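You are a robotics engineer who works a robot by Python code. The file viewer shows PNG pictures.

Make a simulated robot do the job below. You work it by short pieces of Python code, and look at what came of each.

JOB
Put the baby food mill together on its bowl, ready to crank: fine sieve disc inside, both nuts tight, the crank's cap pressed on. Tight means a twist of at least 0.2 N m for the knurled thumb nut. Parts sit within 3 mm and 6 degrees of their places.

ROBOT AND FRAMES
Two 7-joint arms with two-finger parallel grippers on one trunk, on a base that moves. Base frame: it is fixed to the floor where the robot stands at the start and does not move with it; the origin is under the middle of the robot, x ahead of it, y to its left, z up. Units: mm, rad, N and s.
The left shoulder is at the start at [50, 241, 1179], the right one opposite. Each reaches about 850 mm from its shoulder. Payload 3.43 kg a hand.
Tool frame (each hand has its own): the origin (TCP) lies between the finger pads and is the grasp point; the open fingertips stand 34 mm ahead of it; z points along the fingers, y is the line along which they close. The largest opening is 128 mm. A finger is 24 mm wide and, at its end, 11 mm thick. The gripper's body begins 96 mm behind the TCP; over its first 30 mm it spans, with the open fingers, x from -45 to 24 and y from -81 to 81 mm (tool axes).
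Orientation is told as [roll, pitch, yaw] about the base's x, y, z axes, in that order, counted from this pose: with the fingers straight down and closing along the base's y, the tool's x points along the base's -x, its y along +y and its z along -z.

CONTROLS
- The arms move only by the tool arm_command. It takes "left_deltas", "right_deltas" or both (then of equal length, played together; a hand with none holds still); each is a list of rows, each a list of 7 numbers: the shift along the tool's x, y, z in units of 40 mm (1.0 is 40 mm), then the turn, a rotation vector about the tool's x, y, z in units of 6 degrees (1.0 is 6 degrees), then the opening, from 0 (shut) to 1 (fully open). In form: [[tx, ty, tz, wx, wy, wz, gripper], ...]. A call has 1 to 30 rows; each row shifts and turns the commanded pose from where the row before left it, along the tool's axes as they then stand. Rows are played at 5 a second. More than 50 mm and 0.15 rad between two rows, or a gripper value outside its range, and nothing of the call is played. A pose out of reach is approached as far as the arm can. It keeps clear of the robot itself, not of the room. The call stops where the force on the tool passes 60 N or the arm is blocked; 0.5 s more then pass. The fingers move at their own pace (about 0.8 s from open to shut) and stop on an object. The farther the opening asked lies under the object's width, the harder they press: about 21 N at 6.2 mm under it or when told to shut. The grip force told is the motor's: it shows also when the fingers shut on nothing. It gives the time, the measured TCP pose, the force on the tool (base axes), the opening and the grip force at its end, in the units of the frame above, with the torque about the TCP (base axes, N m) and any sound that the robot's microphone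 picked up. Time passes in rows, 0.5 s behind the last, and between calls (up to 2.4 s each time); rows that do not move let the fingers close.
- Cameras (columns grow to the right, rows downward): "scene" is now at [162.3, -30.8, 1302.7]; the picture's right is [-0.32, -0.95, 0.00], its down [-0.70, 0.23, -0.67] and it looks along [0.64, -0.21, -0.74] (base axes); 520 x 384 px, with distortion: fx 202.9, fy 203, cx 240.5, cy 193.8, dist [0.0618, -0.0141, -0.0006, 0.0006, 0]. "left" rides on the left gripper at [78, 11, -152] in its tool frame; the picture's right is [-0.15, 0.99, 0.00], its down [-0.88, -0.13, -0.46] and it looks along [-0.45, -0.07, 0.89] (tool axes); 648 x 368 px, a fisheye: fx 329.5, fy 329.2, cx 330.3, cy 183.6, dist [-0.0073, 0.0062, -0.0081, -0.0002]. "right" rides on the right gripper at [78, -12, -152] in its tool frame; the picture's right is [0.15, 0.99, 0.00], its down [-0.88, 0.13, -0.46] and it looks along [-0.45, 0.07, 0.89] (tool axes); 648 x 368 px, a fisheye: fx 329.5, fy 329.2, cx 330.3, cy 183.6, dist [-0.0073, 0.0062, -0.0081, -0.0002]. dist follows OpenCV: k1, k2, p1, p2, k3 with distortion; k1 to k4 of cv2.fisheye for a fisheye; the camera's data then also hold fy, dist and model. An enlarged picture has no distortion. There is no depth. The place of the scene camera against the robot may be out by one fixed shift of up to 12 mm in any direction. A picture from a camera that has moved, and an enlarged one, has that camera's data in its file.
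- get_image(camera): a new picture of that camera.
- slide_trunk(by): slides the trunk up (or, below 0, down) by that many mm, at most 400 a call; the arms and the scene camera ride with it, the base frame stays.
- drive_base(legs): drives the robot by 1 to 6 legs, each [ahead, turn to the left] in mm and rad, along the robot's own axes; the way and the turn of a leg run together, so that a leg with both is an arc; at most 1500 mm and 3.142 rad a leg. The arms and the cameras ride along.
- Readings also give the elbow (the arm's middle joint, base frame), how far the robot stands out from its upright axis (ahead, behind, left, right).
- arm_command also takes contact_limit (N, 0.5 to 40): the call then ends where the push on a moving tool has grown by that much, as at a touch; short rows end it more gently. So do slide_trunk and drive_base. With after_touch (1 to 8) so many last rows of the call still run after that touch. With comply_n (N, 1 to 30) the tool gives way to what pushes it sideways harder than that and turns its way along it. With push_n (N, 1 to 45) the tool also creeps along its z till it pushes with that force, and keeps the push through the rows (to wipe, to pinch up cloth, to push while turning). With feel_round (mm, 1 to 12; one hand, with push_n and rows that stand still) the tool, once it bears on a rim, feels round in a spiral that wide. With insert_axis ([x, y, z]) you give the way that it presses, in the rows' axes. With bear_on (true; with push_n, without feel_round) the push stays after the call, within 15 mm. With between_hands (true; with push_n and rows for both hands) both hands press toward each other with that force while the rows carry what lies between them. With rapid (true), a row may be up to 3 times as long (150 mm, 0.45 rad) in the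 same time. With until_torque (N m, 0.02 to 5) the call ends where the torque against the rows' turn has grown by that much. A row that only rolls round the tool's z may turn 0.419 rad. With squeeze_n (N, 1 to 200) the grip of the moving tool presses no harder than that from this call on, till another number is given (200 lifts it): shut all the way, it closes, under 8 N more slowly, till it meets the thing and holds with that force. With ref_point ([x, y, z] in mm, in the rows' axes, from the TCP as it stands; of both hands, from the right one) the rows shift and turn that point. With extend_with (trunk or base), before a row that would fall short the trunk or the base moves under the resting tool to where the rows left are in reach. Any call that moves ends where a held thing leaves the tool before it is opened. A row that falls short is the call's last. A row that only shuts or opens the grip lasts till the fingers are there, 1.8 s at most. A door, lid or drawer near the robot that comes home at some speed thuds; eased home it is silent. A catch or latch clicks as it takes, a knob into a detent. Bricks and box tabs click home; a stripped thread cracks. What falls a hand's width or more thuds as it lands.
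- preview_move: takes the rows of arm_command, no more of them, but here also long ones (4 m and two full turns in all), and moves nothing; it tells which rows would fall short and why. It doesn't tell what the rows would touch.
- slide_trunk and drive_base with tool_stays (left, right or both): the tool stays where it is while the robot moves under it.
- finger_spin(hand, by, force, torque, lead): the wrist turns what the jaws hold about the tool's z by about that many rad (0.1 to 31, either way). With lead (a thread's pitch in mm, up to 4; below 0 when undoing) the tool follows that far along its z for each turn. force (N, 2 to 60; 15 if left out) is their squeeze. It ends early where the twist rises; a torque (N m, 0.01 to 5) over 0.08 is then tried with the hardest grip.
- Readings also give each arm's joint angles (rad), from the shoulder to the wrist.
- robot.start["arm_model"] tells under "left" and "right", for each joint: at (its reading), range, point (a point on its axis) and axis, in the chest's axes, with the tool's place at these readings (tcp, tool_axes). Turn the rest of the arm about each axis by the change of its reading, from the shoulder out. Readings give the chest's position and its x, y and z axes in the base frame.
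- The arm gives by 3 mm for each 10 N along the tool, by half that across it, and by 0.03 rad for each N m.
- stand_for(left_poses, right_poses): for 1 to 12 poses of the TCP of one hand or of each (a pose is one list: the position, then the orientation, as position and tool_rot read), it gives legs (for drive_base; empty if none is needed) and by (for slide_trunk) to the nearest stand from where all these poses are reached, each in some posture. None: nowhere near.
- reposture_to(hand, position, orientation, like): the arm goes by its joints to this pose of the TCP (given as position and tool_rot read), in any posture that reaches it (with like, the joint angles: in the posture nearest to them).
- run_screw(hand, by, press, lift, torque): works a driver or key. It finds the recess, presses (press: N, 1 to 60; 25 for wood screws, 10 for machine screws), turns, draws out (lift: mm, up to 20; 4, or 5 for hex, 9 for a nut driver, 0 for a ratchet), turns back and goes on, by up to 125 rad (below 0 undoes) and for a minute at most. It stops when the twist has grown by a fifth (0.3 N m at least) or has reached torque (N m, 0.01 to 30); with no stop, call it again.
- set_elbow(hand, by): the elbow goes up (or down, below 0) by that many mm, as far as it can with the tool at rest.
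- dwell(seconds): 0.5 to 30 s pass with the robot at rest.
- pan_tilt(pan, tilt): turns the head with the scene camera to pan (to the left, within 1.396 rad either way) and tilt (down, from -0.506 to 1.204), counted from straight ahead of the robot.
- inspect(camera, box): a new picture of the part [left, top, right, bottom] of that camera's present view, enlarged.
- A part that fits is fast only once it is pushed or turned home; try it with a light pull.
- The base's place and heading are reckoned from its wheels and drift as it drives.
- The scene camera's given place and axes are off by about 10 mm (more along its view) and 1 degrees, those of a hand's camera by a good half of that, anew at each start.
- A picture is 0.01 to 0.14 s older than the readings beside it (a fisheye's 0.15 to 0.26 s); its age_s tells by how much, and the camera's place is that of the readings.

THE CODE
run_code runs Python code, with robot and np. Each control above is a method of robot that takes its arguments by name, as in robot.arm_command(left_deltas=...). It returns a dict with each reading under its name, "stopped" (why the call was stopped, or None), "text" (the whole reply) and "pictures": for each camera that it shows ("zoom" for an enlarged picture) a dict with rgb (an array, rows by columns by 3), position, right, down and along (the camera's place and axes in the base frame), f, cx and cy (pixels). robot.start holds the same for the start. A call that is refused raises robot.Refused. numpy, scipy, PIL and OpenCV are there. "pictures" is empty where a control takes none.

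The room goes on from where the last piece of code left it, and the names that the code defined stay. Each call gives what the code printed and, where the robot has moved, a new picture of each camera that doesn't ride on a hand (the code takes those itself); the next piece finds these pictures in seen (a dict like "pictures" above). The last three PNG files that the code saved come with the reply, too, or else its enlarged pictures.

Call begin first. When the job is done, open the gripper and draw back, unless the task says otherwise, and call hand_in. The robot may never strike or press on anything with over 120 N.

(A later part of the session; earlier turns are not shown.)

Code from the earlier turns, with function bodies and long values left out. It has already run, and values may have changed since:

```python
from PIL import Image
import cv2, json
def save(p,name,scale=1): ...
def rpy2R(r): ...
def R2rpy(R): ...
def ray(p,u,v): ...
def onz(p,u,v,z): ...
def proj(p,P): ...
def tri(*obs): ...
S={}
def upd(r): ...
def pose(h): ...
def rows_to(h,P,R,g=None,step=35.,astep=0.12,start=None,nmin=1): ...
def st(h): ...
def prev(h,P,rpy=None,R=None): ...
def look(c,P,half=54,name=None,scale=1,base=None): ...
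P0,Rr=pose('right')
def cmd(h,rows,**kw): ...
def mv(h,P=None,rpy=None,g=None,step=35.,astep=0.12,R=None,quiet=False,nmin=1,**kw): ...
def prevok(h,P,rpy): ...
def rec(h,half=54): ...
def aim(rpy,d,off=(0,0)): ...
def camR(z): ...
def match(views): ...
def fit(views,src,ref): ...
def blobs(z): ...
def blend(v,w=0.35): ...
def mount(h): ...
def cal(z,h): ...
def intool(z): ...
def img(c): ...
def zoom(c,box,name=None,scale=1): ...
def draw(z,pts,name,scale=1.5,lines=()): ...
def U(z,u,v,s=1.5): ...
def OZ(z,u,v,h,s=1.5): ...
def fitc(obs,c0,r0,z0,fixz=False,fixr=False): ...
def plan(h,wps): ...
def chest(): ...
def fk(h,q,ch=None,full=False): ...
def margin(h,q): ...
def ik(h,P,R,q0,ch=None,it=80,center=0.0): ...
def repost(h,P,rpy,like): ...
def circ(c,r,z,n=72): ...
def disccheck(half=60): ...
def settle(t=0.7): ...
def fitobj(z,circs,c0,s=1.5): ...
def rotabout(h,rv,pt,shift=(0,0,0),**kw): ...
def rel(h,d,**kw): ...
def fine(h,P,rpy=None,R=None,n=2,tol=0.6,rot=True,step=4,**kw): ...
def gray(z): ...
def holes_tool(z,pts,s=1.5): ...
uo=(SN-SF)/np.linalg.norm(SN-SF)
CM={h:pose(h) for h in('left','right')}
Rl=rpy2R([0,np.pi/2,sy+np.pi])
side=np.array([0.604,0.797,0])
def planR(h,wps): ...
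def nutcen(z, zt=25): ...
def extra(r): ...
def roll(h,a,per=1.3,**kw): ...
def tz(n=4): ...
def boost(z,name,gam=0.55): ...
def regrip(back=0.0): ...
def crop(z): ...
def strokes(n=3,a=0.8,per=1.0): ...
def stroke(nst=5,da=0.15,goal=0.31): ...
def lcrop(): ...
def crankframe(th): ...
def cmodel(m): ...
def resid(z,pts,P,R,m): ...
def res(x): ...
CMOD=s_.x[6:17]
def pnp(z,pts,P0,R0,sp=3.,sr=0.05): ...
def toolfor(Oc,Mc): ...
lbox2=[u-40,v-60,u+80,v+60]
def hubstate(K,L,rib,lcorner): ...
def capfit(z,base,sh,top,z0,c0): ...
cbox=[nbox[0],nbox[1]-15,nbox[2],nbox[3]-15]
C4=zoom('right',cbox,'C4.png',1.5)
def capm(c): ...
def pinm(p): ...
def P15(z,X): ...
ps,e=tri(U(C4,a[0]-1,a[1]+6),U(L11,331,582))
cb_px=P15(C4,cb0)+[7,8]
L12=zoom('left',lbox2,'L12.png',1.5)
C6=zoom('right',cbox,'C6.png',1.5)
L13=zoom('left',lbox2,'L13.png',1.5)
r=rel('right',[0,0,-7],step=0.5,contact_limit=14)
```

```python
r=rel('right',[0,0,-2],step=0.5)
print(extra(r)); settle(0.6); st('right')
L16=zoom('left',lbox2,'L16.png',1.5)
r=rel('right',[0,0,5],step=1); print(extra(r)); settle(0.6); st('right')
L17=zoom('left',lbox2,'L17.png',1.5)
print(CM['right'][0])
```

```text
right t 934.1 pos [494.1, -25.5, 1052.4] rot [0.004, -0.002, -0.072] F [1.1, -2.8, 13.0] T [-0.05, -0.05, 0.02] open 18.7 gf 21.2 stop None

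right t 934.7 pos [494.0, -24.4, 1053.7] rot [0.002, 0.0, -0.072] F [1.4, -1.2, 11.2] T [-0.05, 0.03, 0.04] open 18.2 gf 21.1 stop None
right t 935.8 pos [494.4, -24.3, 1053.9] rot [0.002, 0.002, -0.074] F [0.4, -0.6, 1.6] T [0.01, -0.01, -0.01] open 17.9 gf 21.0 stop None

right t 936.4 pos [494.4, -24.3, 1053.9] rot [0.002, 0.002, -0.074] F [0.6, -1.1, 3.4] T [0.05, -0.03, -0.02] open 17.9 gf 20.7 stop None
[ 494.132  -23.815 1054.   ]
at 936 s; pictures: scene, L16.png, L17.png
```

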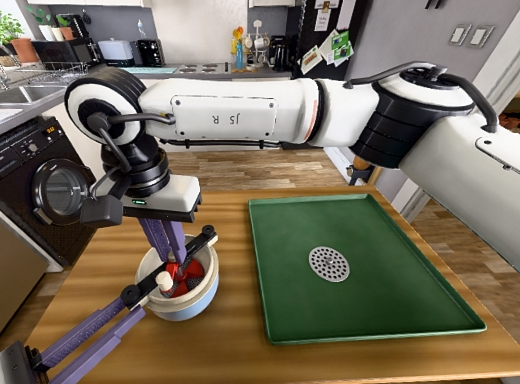

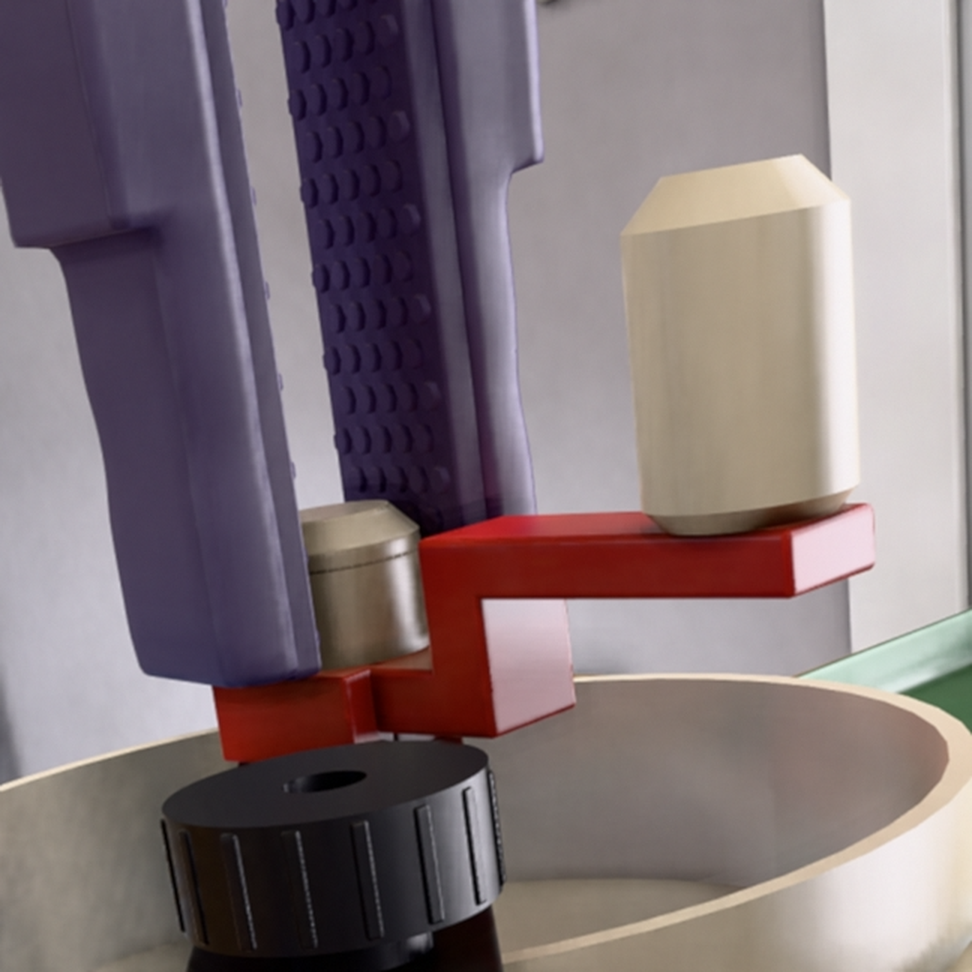

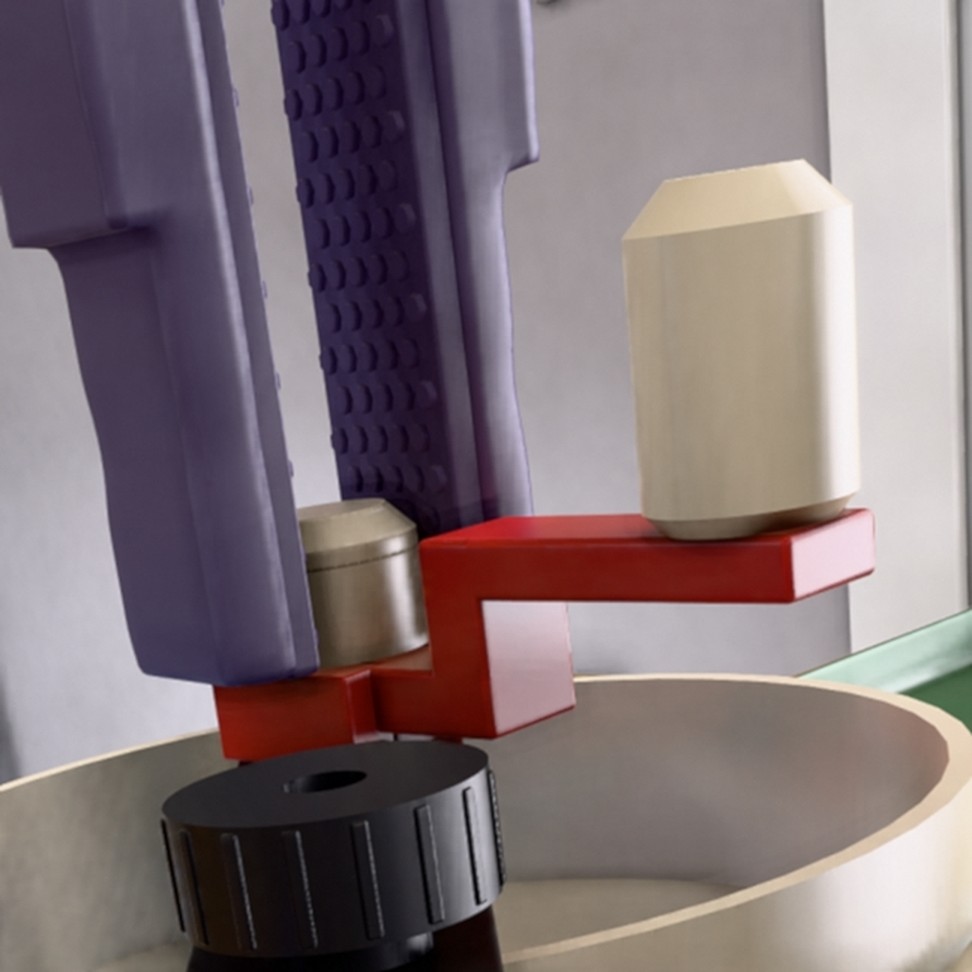

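```python
r=rel('right',[0,0,0.7],step=1,quiet=True)
r=mv('right',g=0.27,nmin=4,quiet=True); print(extra(r)); st('right')
r=rel('right',[0,0,25],step=5); print(extra(r))
settle(1.0)
C9=zoom('right',cbox,'C9.png',1.5)
L18=zoom('left',lbox2,'L18.png',1.5)
```

```text
right t 938.2 pos [494.4, -24.3, 1054.0] rot [0.002, 0.002, -0.074] F [0.1, 0.7, -0.5] T [0.01, 0.02, 0.0] open 35.0 gf 0.0 stop None
right t 939.5 pos [496.1, -24.2, 1077.3] rot [0.001, 0.004, -0.074] F [-1.0, -0.3, -0.3] T [0.0, -0.01, -0.01] open 35.0 gf 0.0 stop None
at 941 s; pictures: scene, C9.png, L18.png
```

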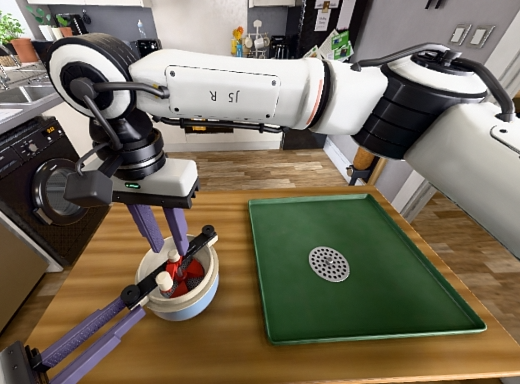

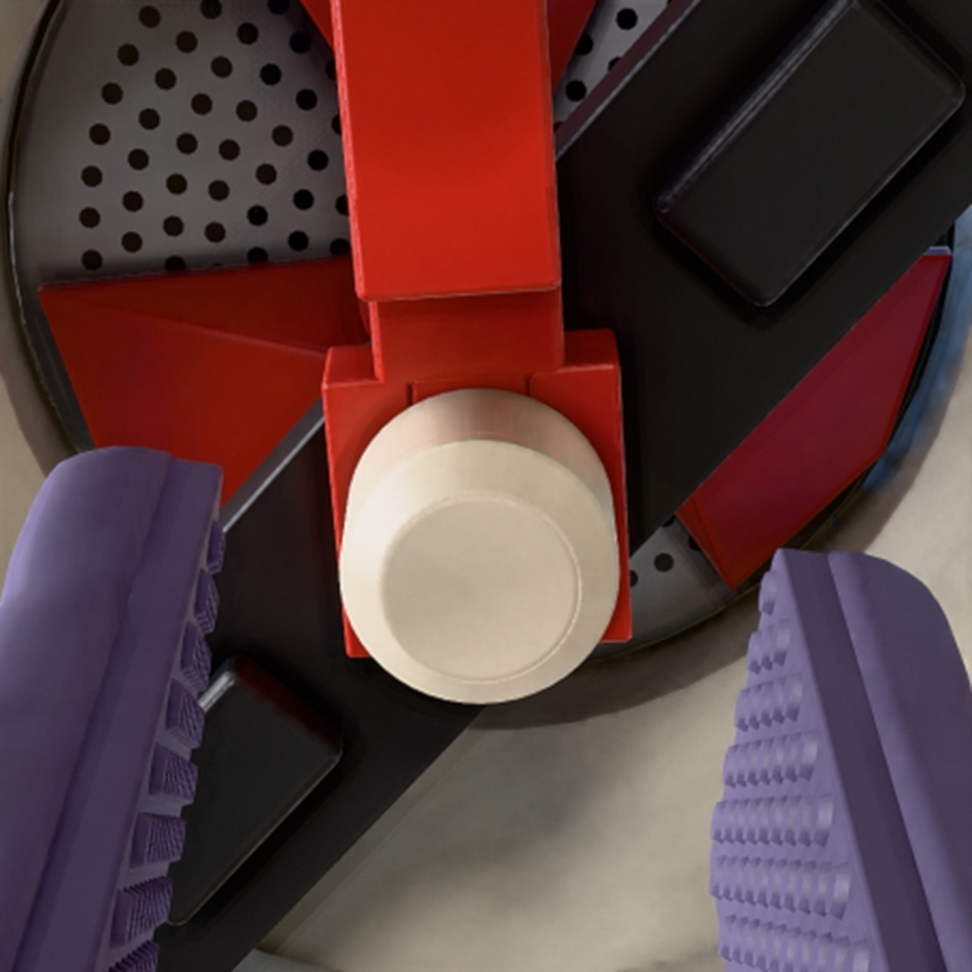

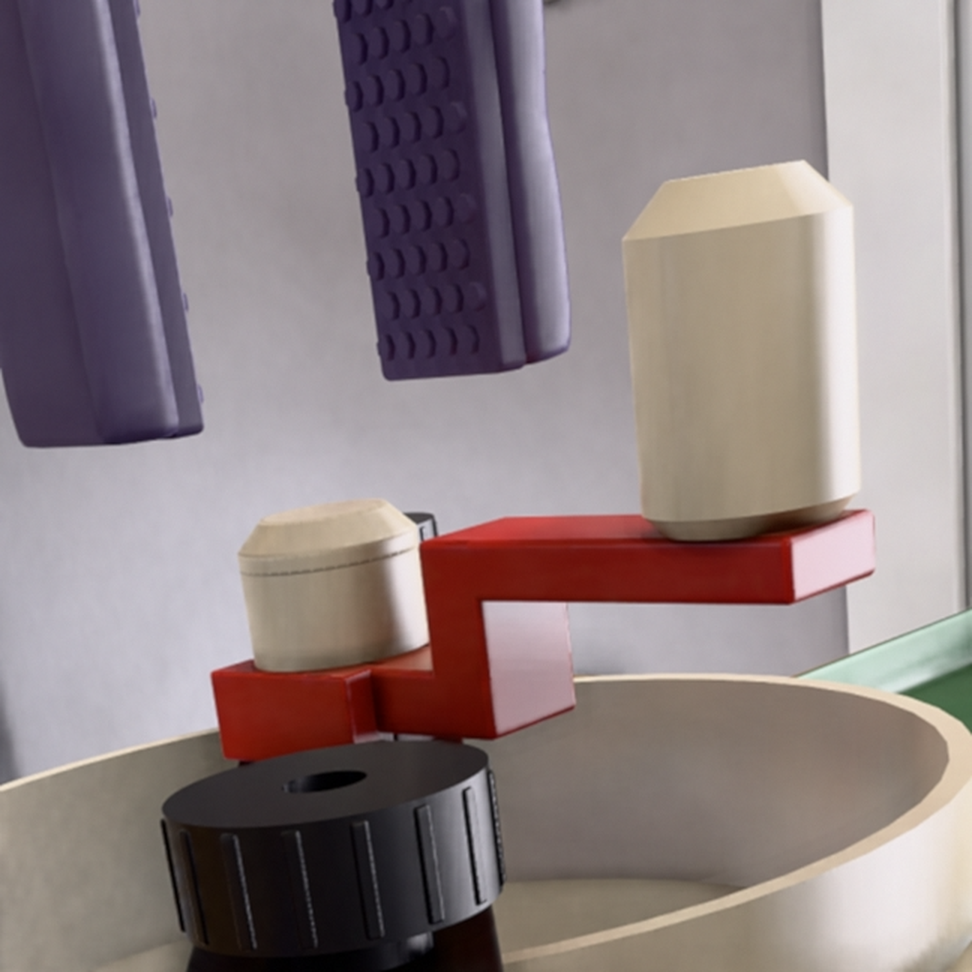

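```python
r=rel('right',[0,0,60],step=15); print(extra(r))
settle(0.7)
R0=img('right'); save(R0,'r.png',2)
print(uo,side,CM['left'][0],R2rpy(CM['left'][1]))
print({k:S[k] for k in S if k.startswith('left')})
Lf=img('left'); save(Lf,'l.png',2)
P0=CM['left'][0]
u3=np.array(list(uo)+[0])[:3]; s3=np.array(list(side)+[0])[:3]
print(u3,s3)
print(planR('left',[(P0+u3*10,Rl),(P0+u3*10+[0,0,55],Rl),(P0+u3*10+[0,0,55]+s3*120,Rl)]))
```

```text
right t 941.7 pos [494.4, -24.6, 1135.1] rot [0.001, 0.003, -0.072] F [-1.0, -0.1, -0.3] T [-0.02, -0.01, 0.01] open 35.0 gf 0.0 stop None

Traceback (most recent call last):
  File "code125", line 4, in <module>
    print(uo,side,CM['left'][0],R2rpy(CM['left'][1]))
                                ~~~~~^^^^^^^^^^^^^^^
  File "code2", line 5, in R2rpy
    def R2rpy(R): return Ro.from_matrix(R@R0.T).as_euler('xyz')
                                          ^^^^
AttributeError: 'dict' object has no attribute 'T'
at 942 s; pictures: scene, r.png
```

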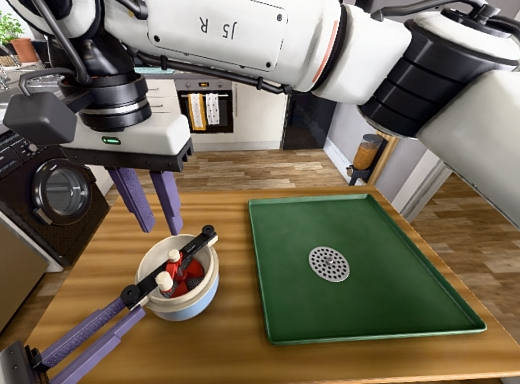

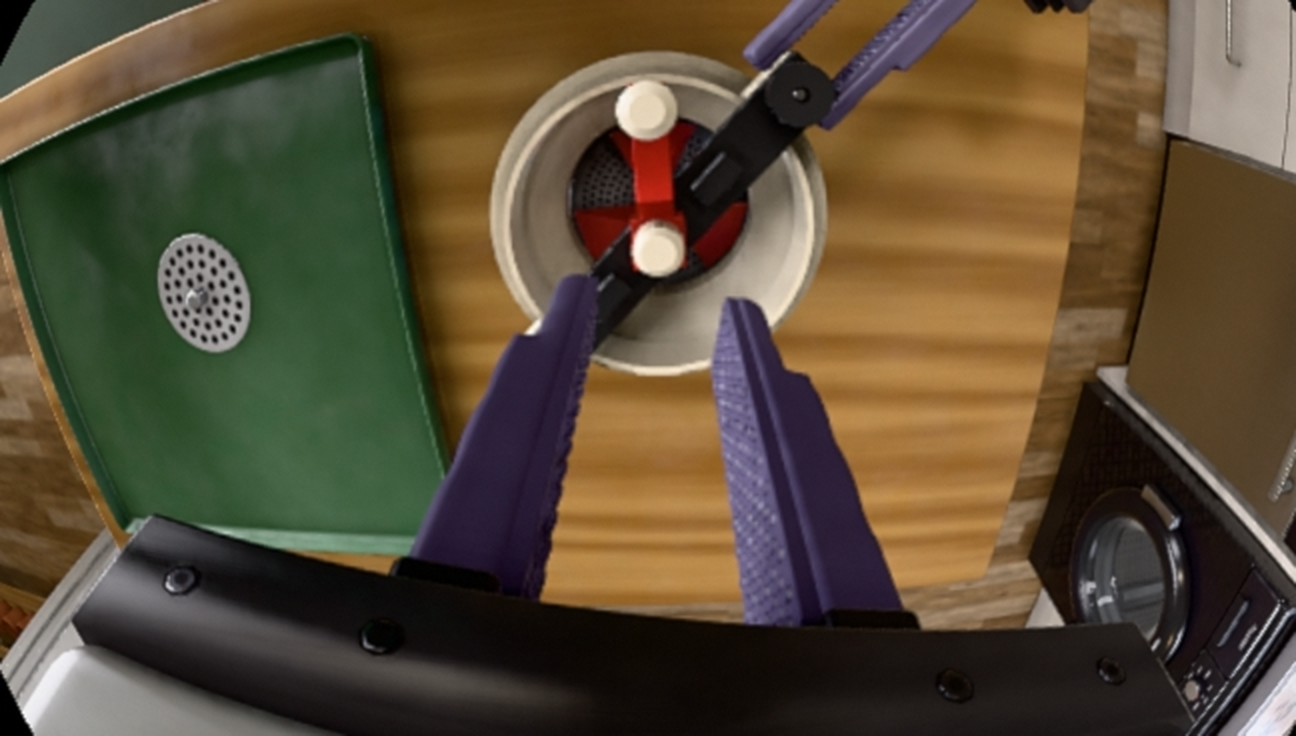

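```python
Rimg0=R0; R0=np.diag([-1.,1.,-1.])
print(R2rpy(CM['right'][1]))
print(uo,side,CM['left'][0],R2rpy(CM['left'][1]))
print({k:S[k] for k in S if k.startswith('left')})
Lf=img('left'); save(Lf,'l.png',2)
P0=CM['left'][0]
u3=np.array(list(uo)+[0])[:3]; s3=np.array(list(side)+[0])[:3]
print(u3,s3)
print(planR('left',[(P0+u3*10,Rl),(P0+u3*10+[0,0,55],Rl),(P0+u3*10+[0,0,55]+s3*120,Rl)]))
```

```text
[ 0.    0.   -0.07]
[-0.797  0.604  0.   ] [0.604 0.797 0.   ] [401.638  44.99  987.   ] [-2.494  1.571  0.   ]
{'left_position': [401.5, 46.0, 987.2], 'left_tool_rot': [0.218, 1.564, 2.716], 'left_wrist_force': [0.2, 0.5, 0.1], 'left_torque': [0.08, -0.01, -0.04], 'left_opening': 25.5, 'left_gripper_force': 21.5, 'left_joint angles': [-0.689, 0.934, -0.049, 2.267, -0.386, 0.398, -2.149], 'left_elbow': [-65.0, 261.7, 1069.2], "left joints allow a turn about the tool's z of": [1.571, -6.283], 'left_mean force': [-0.27, 0.13, 0.04]}
[-0.797  0.604  0.   ] [0.604 0.797 0.   ]
every row is in reach
at 942 s; pictures: scene, l.png
```

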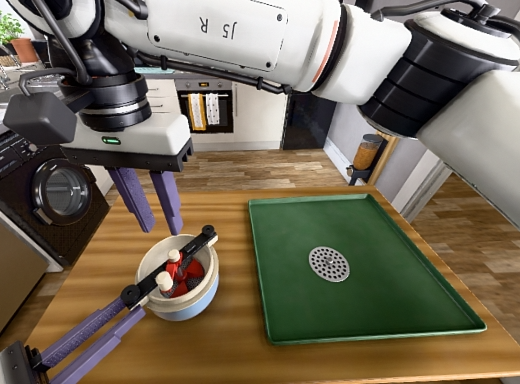

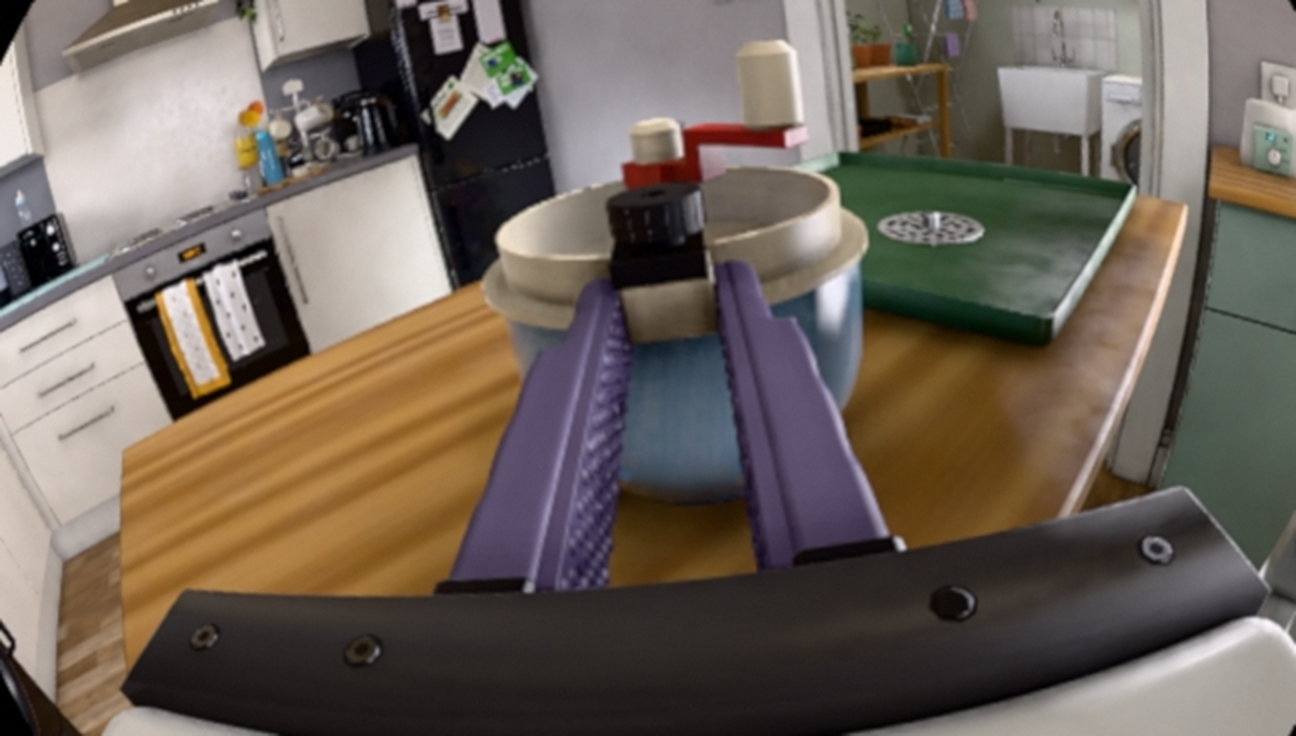

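```python
r=mv('left',g=0.45,nmin=5,quiet=True); print(extra(r)); st('left')
r=rel('left',u3*12,step=3,contact_limit=5); print(extra(r))
settle(0.7)
Lf=img('left'); save(Lf,'l.png',2)
Rf=img('right'); save(Rf,'r.png',2)
```

```text
left t 943.9 pos [401.5, 46.0, 987.2] rot [0.212, 1.566, 2.708] F [0.2, -0.5, 0.2] T [0.0, 0.0, 0.02] open 57.4 gf 0.1 stop None
left t 945.1 pos [392.0, 51.0, 987.1] rot [0.222, 1.564, 2.72] F [0.3, 0.2, 0.3] T [0.01, -0.01, 0.01] open 57.4 gf 0.2 stop None
at 946 s; pictures: scene, l.png, r.png
```

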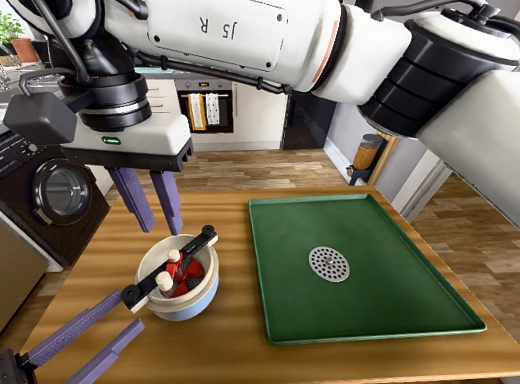

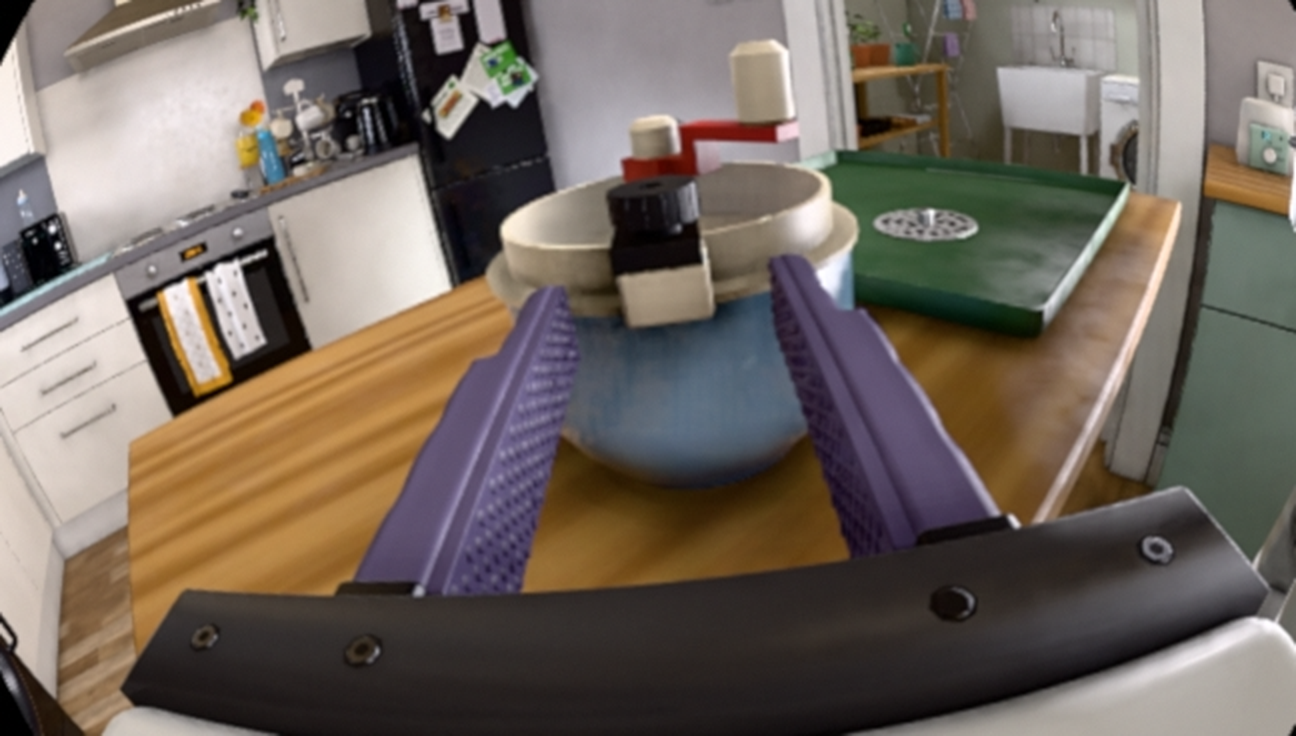

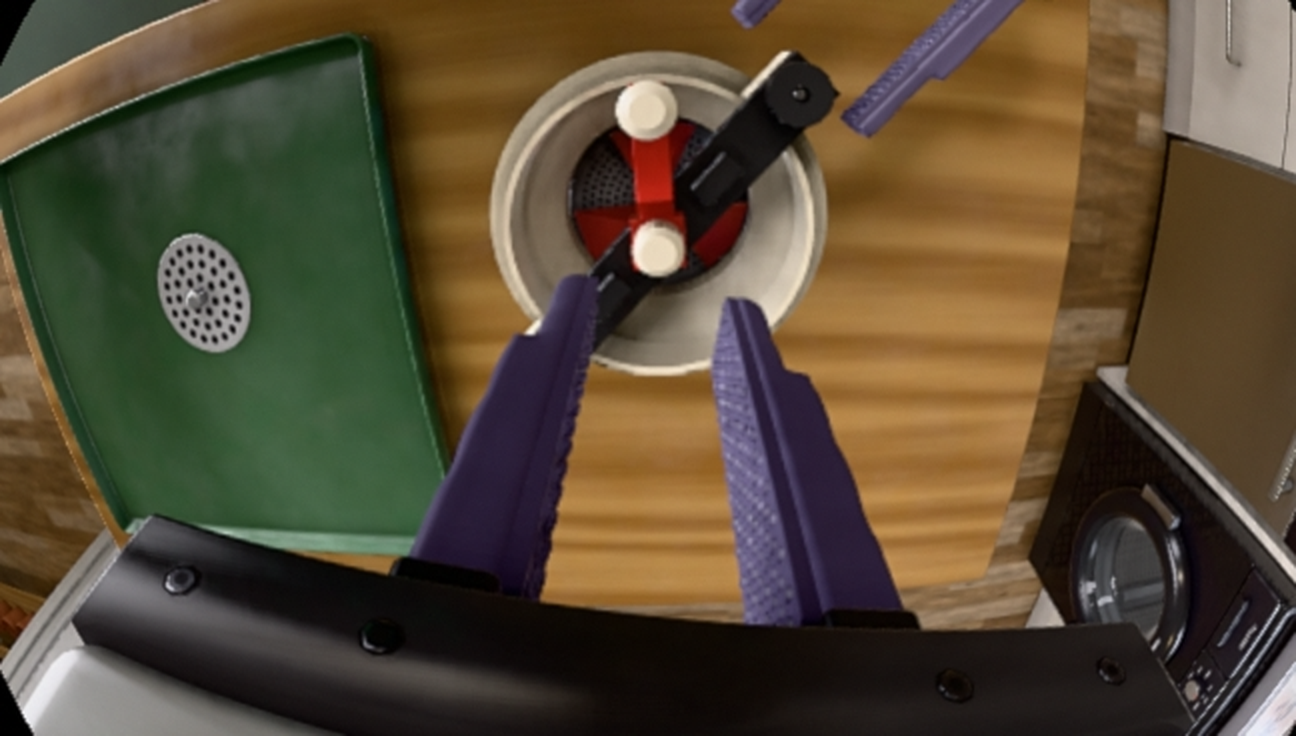

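```python
P0=CM['left'][0]
print(planR('left',[(P0+[0,0,60],Rl),(P0+[0,0,60]+s3*120,Rl)]))
r=rel('left',[0,0,60],step=5,contact_limit=5); print(extra(r))
settle(0.6)
Lf=img('left'); save(Lf,'l.png',2)
if not r['stopped'] and pose('left')[0][2]>1042:
    r=rel('left',s3*120,step=5,contact_limit=5); print(extra(r))
settle(0.7)
Lf2=img('left'); save(Lf2,'l2.png',2)
```

```text
every row is in reach
left t 948.6 pos [392.4, 52.8, 1047.5] rot [0.312, 1.562, 2.807] F [0.8, 0.0, 0.6] T [0.01, 0.0, 0.0] open 57.4 gf 0.1 stop None

left t 954.6 pos [464.0, 149.3, 1046.1] rot [0.3, 1.566, 2.796] F [-0.5, 0.4, 0.0] T [-0.02, -0.04, -0.02] open 57.4 gf 0.1 stop None
at 955 s; pictures: scene, l.png, l2.png
```

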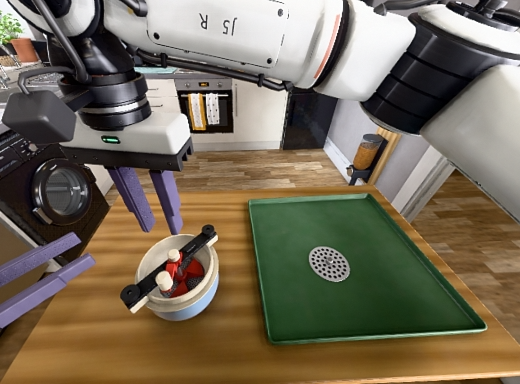

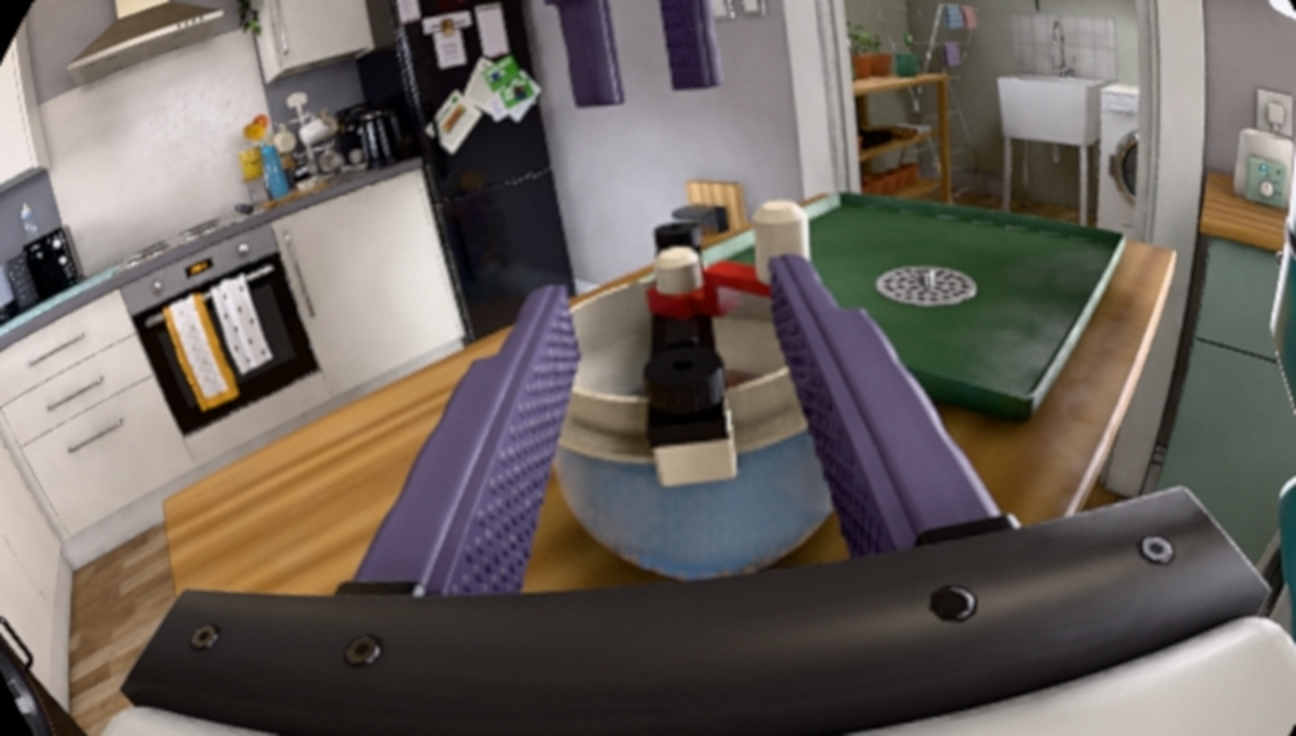

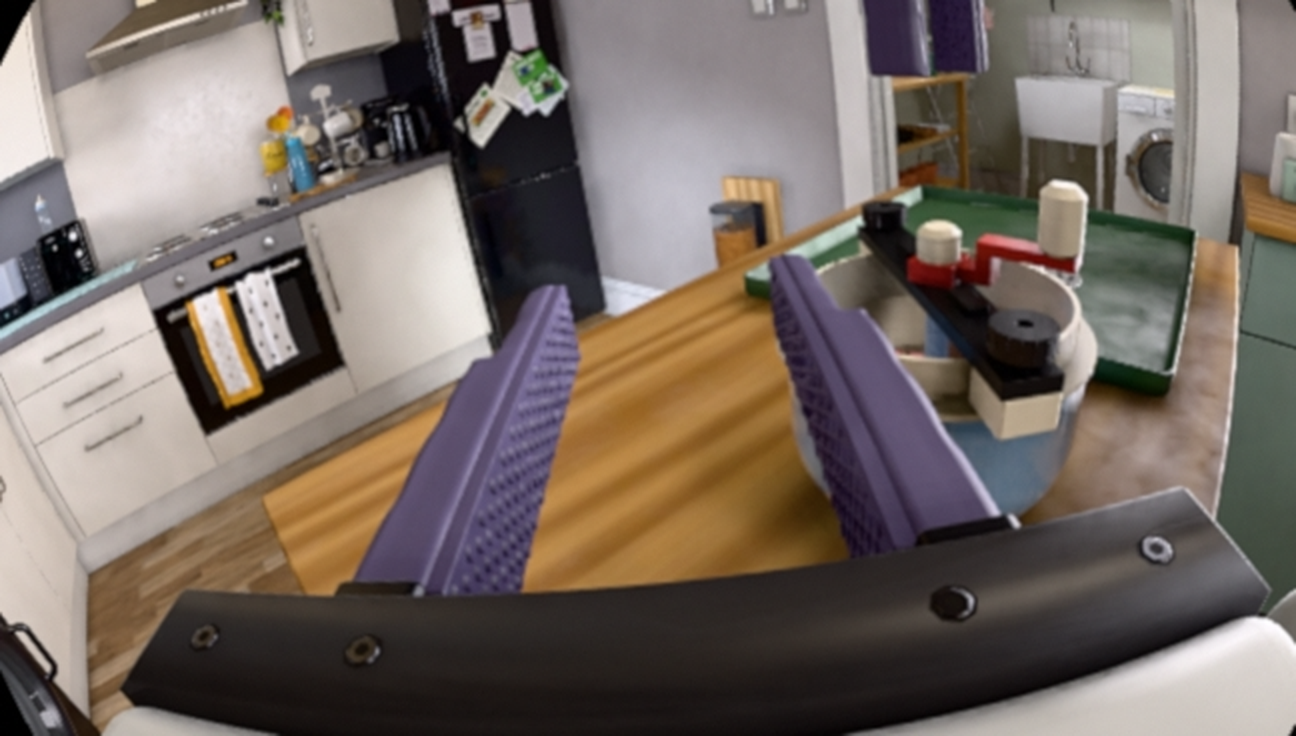

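```python
r=mv('right',CM['right'][0]+[0,0,20],g=1.0,nmin=5); print(extra(r))
settle(1.0)
Z1=zoom('left',[420,75,560,215],'z1.png',1.5)
Z2=look('right',[494.5,-25,1000],half=110,name='z2.png',scale=1.5)
Z3=zoom('scene',[110,215,230,335],'z3.png',2)
```

```text
right t 957.0 pos [493.8, -25.1, 1158.2] rot [-0.001, 0.004, -0.072] F [0.3, -0.2, 0.6] T [0.0, 0.03, 0.01] open 128.1 gf 0.0 stop None
at 958 s; pictures: scene, z1.png, z2.png, z3.png
```

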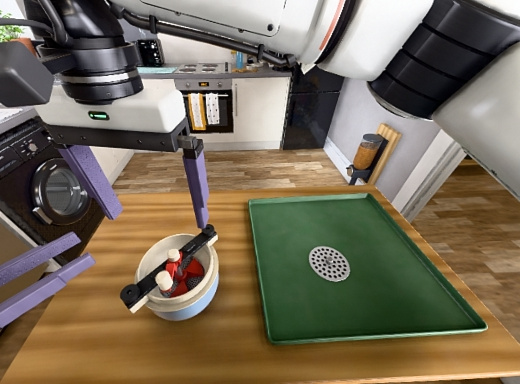

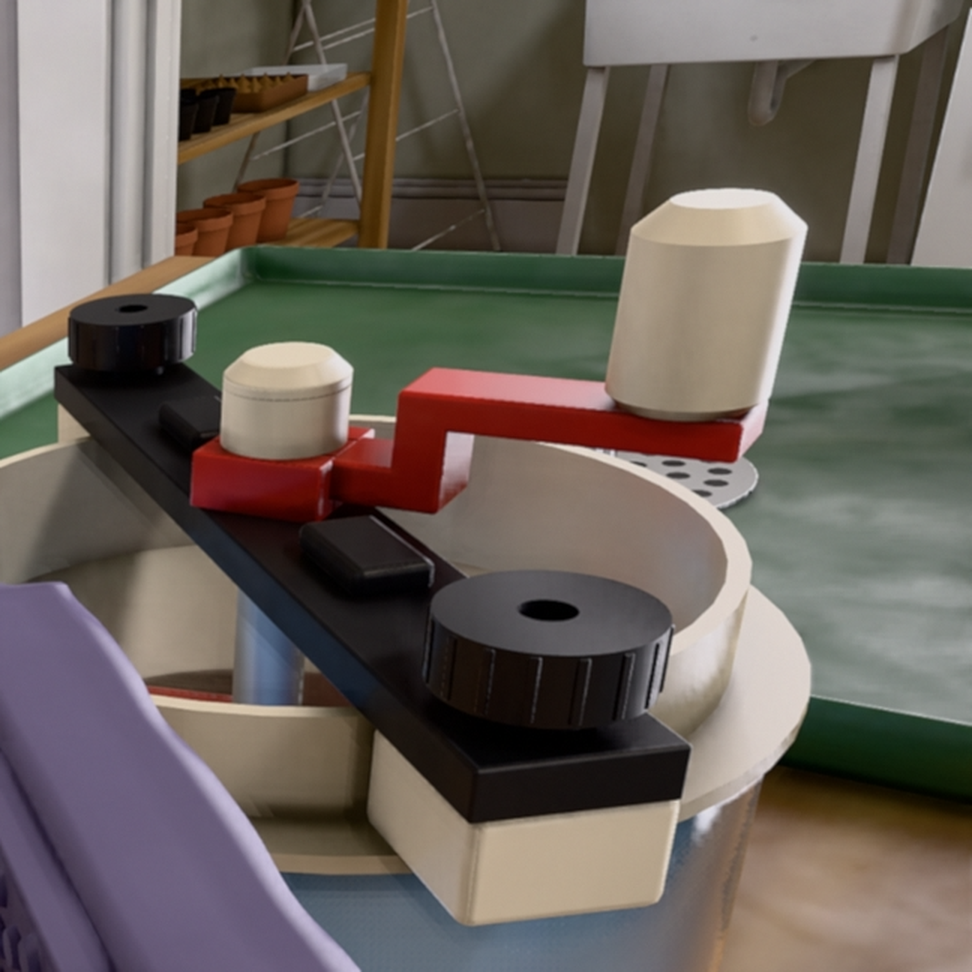

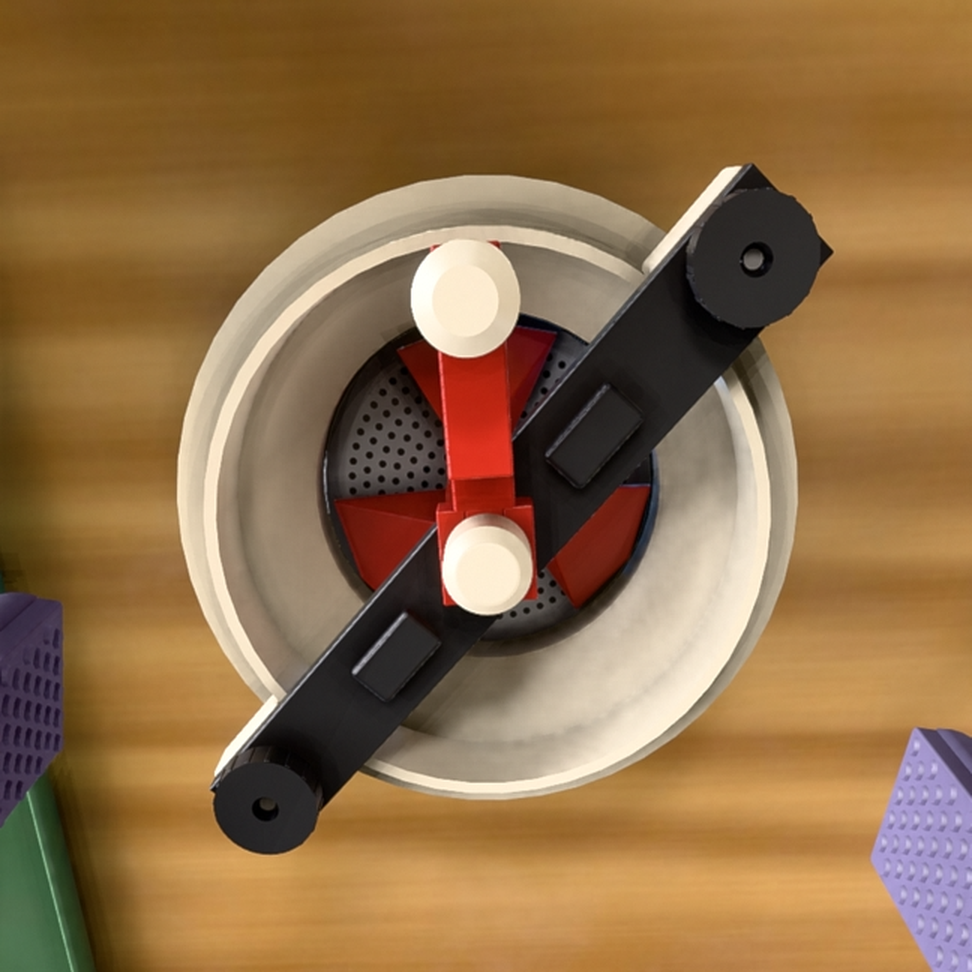

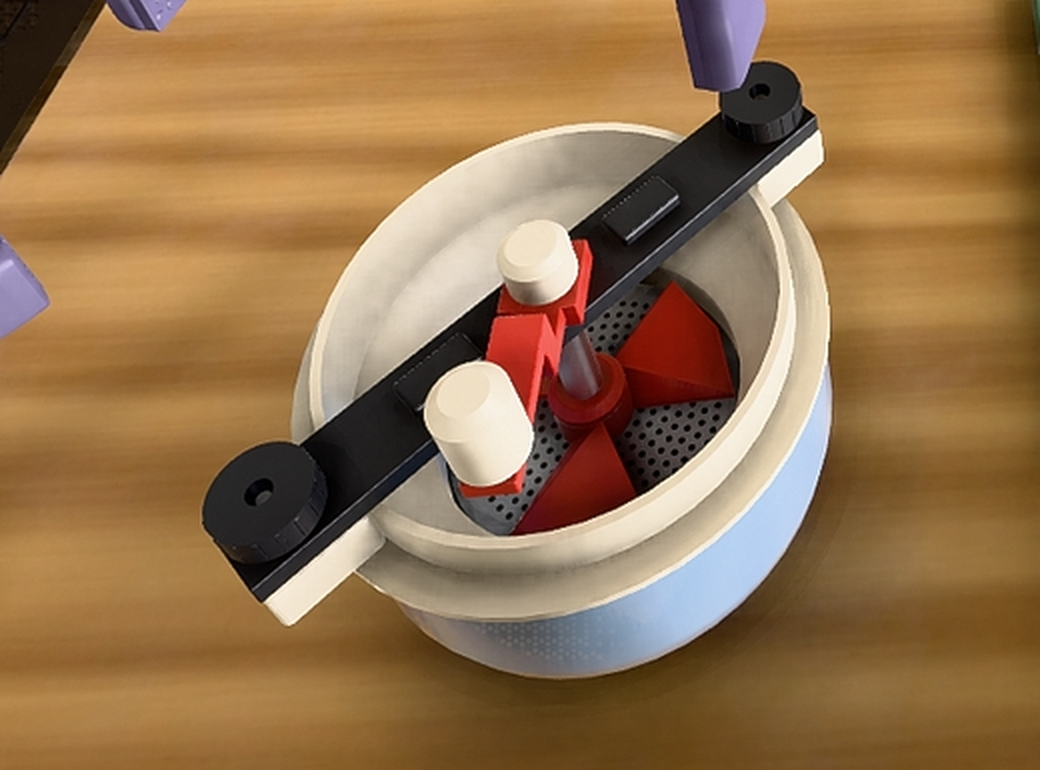

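```python
T=lambda a,b: tri(U(Z1,*a),U(Z2,*b))
print('cap top',T((289,352),(487,570)))
print('knob top',T((723,199),(466,301)))
print('near nut',T((549,609),(755,260)))
print('far nut',T((132,308),(265,807)))
print('step top corner',T((400,391),(511,476)), T((433,369),(455,478)))
print('pad',T((302,527),(583,486)),T((372,516),(548,456)),T((430,560),(607,386)),T((345,571),(640,414)))
print('bridge corners',T((473,767),(832,252)),T((690,745),(752,163)))
zz=zoom('left',[455,135,495,175],'z4.png',1.5)
```

```text
cap top (array([ 493.843,  -24.396, 1032.04 ]), [0.6, 0.6])
knob top (array([ 437.16 ,  -32.707, 1057.943]), [0.1, 0.1])
near nut (array([ 427.176,   25.607, 1020.669]), [0.1, 0.1])
far nut (array([ 562.095,  -75.278, 1019.925]), [0.6, 0.6])
step top corner (array([ 473.186,  -21.025, 1029.213]), [0.0, 0.0]) (array([ 474.499,  -33.022, 1029.286]), [0.0, 0.0])
pad (array([ 477.789,   -3.691, 1010.985]), [0.1, 0.1]) (array([ 471.469,  -12.497, 1011.265]), [0.1, 0.1]) (array([ 455.516,   -0.843, 1011.383]), [0.1, 0.1]) (array([ 462.155,    7.89 , 1010.837]), [1.4, 1.4])
bridge corners (array([ 424.898,   44.685, 1006.956]), [0.1, 0.1]) (array([ 409.361,   24.581, 1006.651]), [0.1, 0.1])
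at 958 s; pictures: z4.png
```

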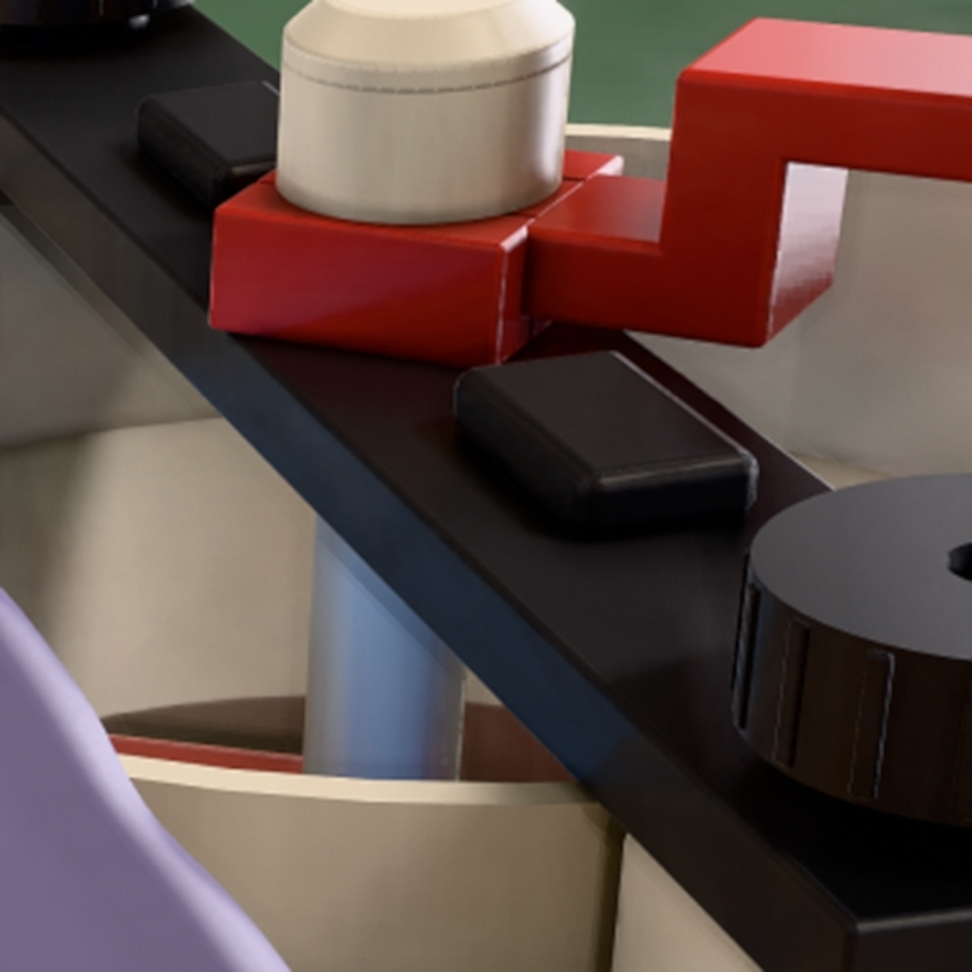

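```python
def onvert(obs,xy):
    o,d=ray(*obs); t=np.dot(np.array(xy)-o[:2],d[:2])/np.dot(d[:2],d[:2]); X=o+t*d
    return X, np.linalg.norm(X[:2]-xy)
ax=np.array([494.2,-24.6]); cdir=np.array([437.16,-32.7])-ax; cdir/=np.linalg.norm(cdir); cn=np.array([cdir[1],-cdir[0]])
print(cdir,cn)
for nm,px,r_,s_ in [('step top in',(680,78),20,6),('step bot out',(765,346),28,6),('step bot far',(833,283),28,-6),('step low top',(660,243),20,6),('arm under',(785,160),28,6),('hub bot near',(497,365),11,11),('hub top near',(503,243),11,11),('hub bot back',(211,327),-11,11),('hub top back',(215,208),-11,11)]:
    print(nm,onvert(U(zz,*px),ax+cdir*r_+cn*s_))
print([ (k,np.array(v).round(1).tolist()) for k,v in (CMOD.items() if isinstance(CMOD,dict) else enumerate(CMOD))])
sp=robot.start['pictures']['scene']['rgb']
Image.fromarray(cv2.resize(sp,None,fx=2.5,fy=2.5,interpolation=cv2.INTER_CUBIC)).save('s0.png')
import os,time
fs=sorted([f for f in os.listdir('.') if f.endswith('.png')],key=os.path.getmtime); print(fs)
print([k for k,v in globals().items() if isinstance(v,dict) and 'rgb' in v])
```

```text
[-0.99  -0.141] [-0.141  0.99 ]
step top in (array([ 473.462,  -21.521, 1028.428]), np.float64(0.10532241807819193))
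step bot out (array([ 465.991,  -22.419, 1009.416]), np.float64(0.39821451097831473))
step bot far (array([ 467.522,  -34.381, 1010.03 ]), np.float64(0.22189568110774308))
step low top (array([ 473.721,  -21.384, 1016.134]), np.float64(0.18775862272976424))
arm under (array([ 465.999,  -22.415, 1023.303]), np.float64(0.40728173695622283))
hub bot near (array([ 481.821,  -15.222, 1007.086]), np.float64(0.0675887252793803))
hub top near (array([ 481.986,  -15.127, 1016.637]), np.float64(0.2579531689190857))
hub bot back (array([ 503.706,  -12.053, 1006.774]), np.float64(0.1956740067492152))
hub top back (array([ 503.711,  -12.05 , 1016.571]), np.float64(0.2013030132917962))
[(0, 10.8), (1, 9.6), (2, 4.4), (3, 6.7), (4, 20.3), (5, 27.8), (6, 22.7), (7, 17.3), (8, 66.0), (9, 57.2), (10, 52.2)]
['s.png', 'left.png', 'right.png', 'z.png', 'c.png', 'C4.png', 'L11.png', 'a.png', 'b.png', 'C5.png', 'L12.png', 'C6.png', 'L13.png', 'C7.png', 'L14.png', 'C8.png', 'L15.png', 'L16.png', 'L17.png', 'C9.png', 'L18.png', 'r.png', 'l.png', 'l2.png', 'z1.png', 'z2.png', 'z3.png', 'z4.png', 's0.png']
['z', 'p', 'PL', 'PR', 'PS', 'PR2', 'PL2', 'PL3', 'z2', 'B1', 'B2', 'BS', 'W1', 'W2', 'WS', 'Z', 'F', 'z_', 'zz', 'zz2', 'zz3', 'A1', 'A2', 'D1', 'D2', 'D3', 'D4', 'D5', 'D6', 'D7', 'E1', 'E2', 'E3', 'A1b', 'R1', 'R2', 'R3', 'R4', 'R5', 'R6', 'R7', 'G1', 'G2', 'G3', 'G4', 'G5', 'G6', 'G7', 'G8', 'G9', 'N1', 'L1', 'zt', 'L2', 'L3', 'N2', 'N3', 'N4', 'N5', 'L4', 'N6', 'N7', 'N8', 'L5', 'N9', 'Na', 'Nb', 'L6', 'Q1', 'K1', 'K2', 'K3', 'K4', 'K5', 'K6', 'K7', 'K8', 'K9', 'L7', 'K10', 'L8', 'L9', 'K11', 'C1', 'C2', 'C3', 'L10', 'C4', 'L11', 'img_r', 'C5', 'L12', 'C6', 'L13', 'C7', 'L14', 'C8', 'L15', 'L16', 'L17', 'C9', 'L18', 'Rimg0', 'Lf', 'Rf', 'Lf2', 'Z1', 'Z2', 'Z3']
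at 958 s; pictures: s0.png
```

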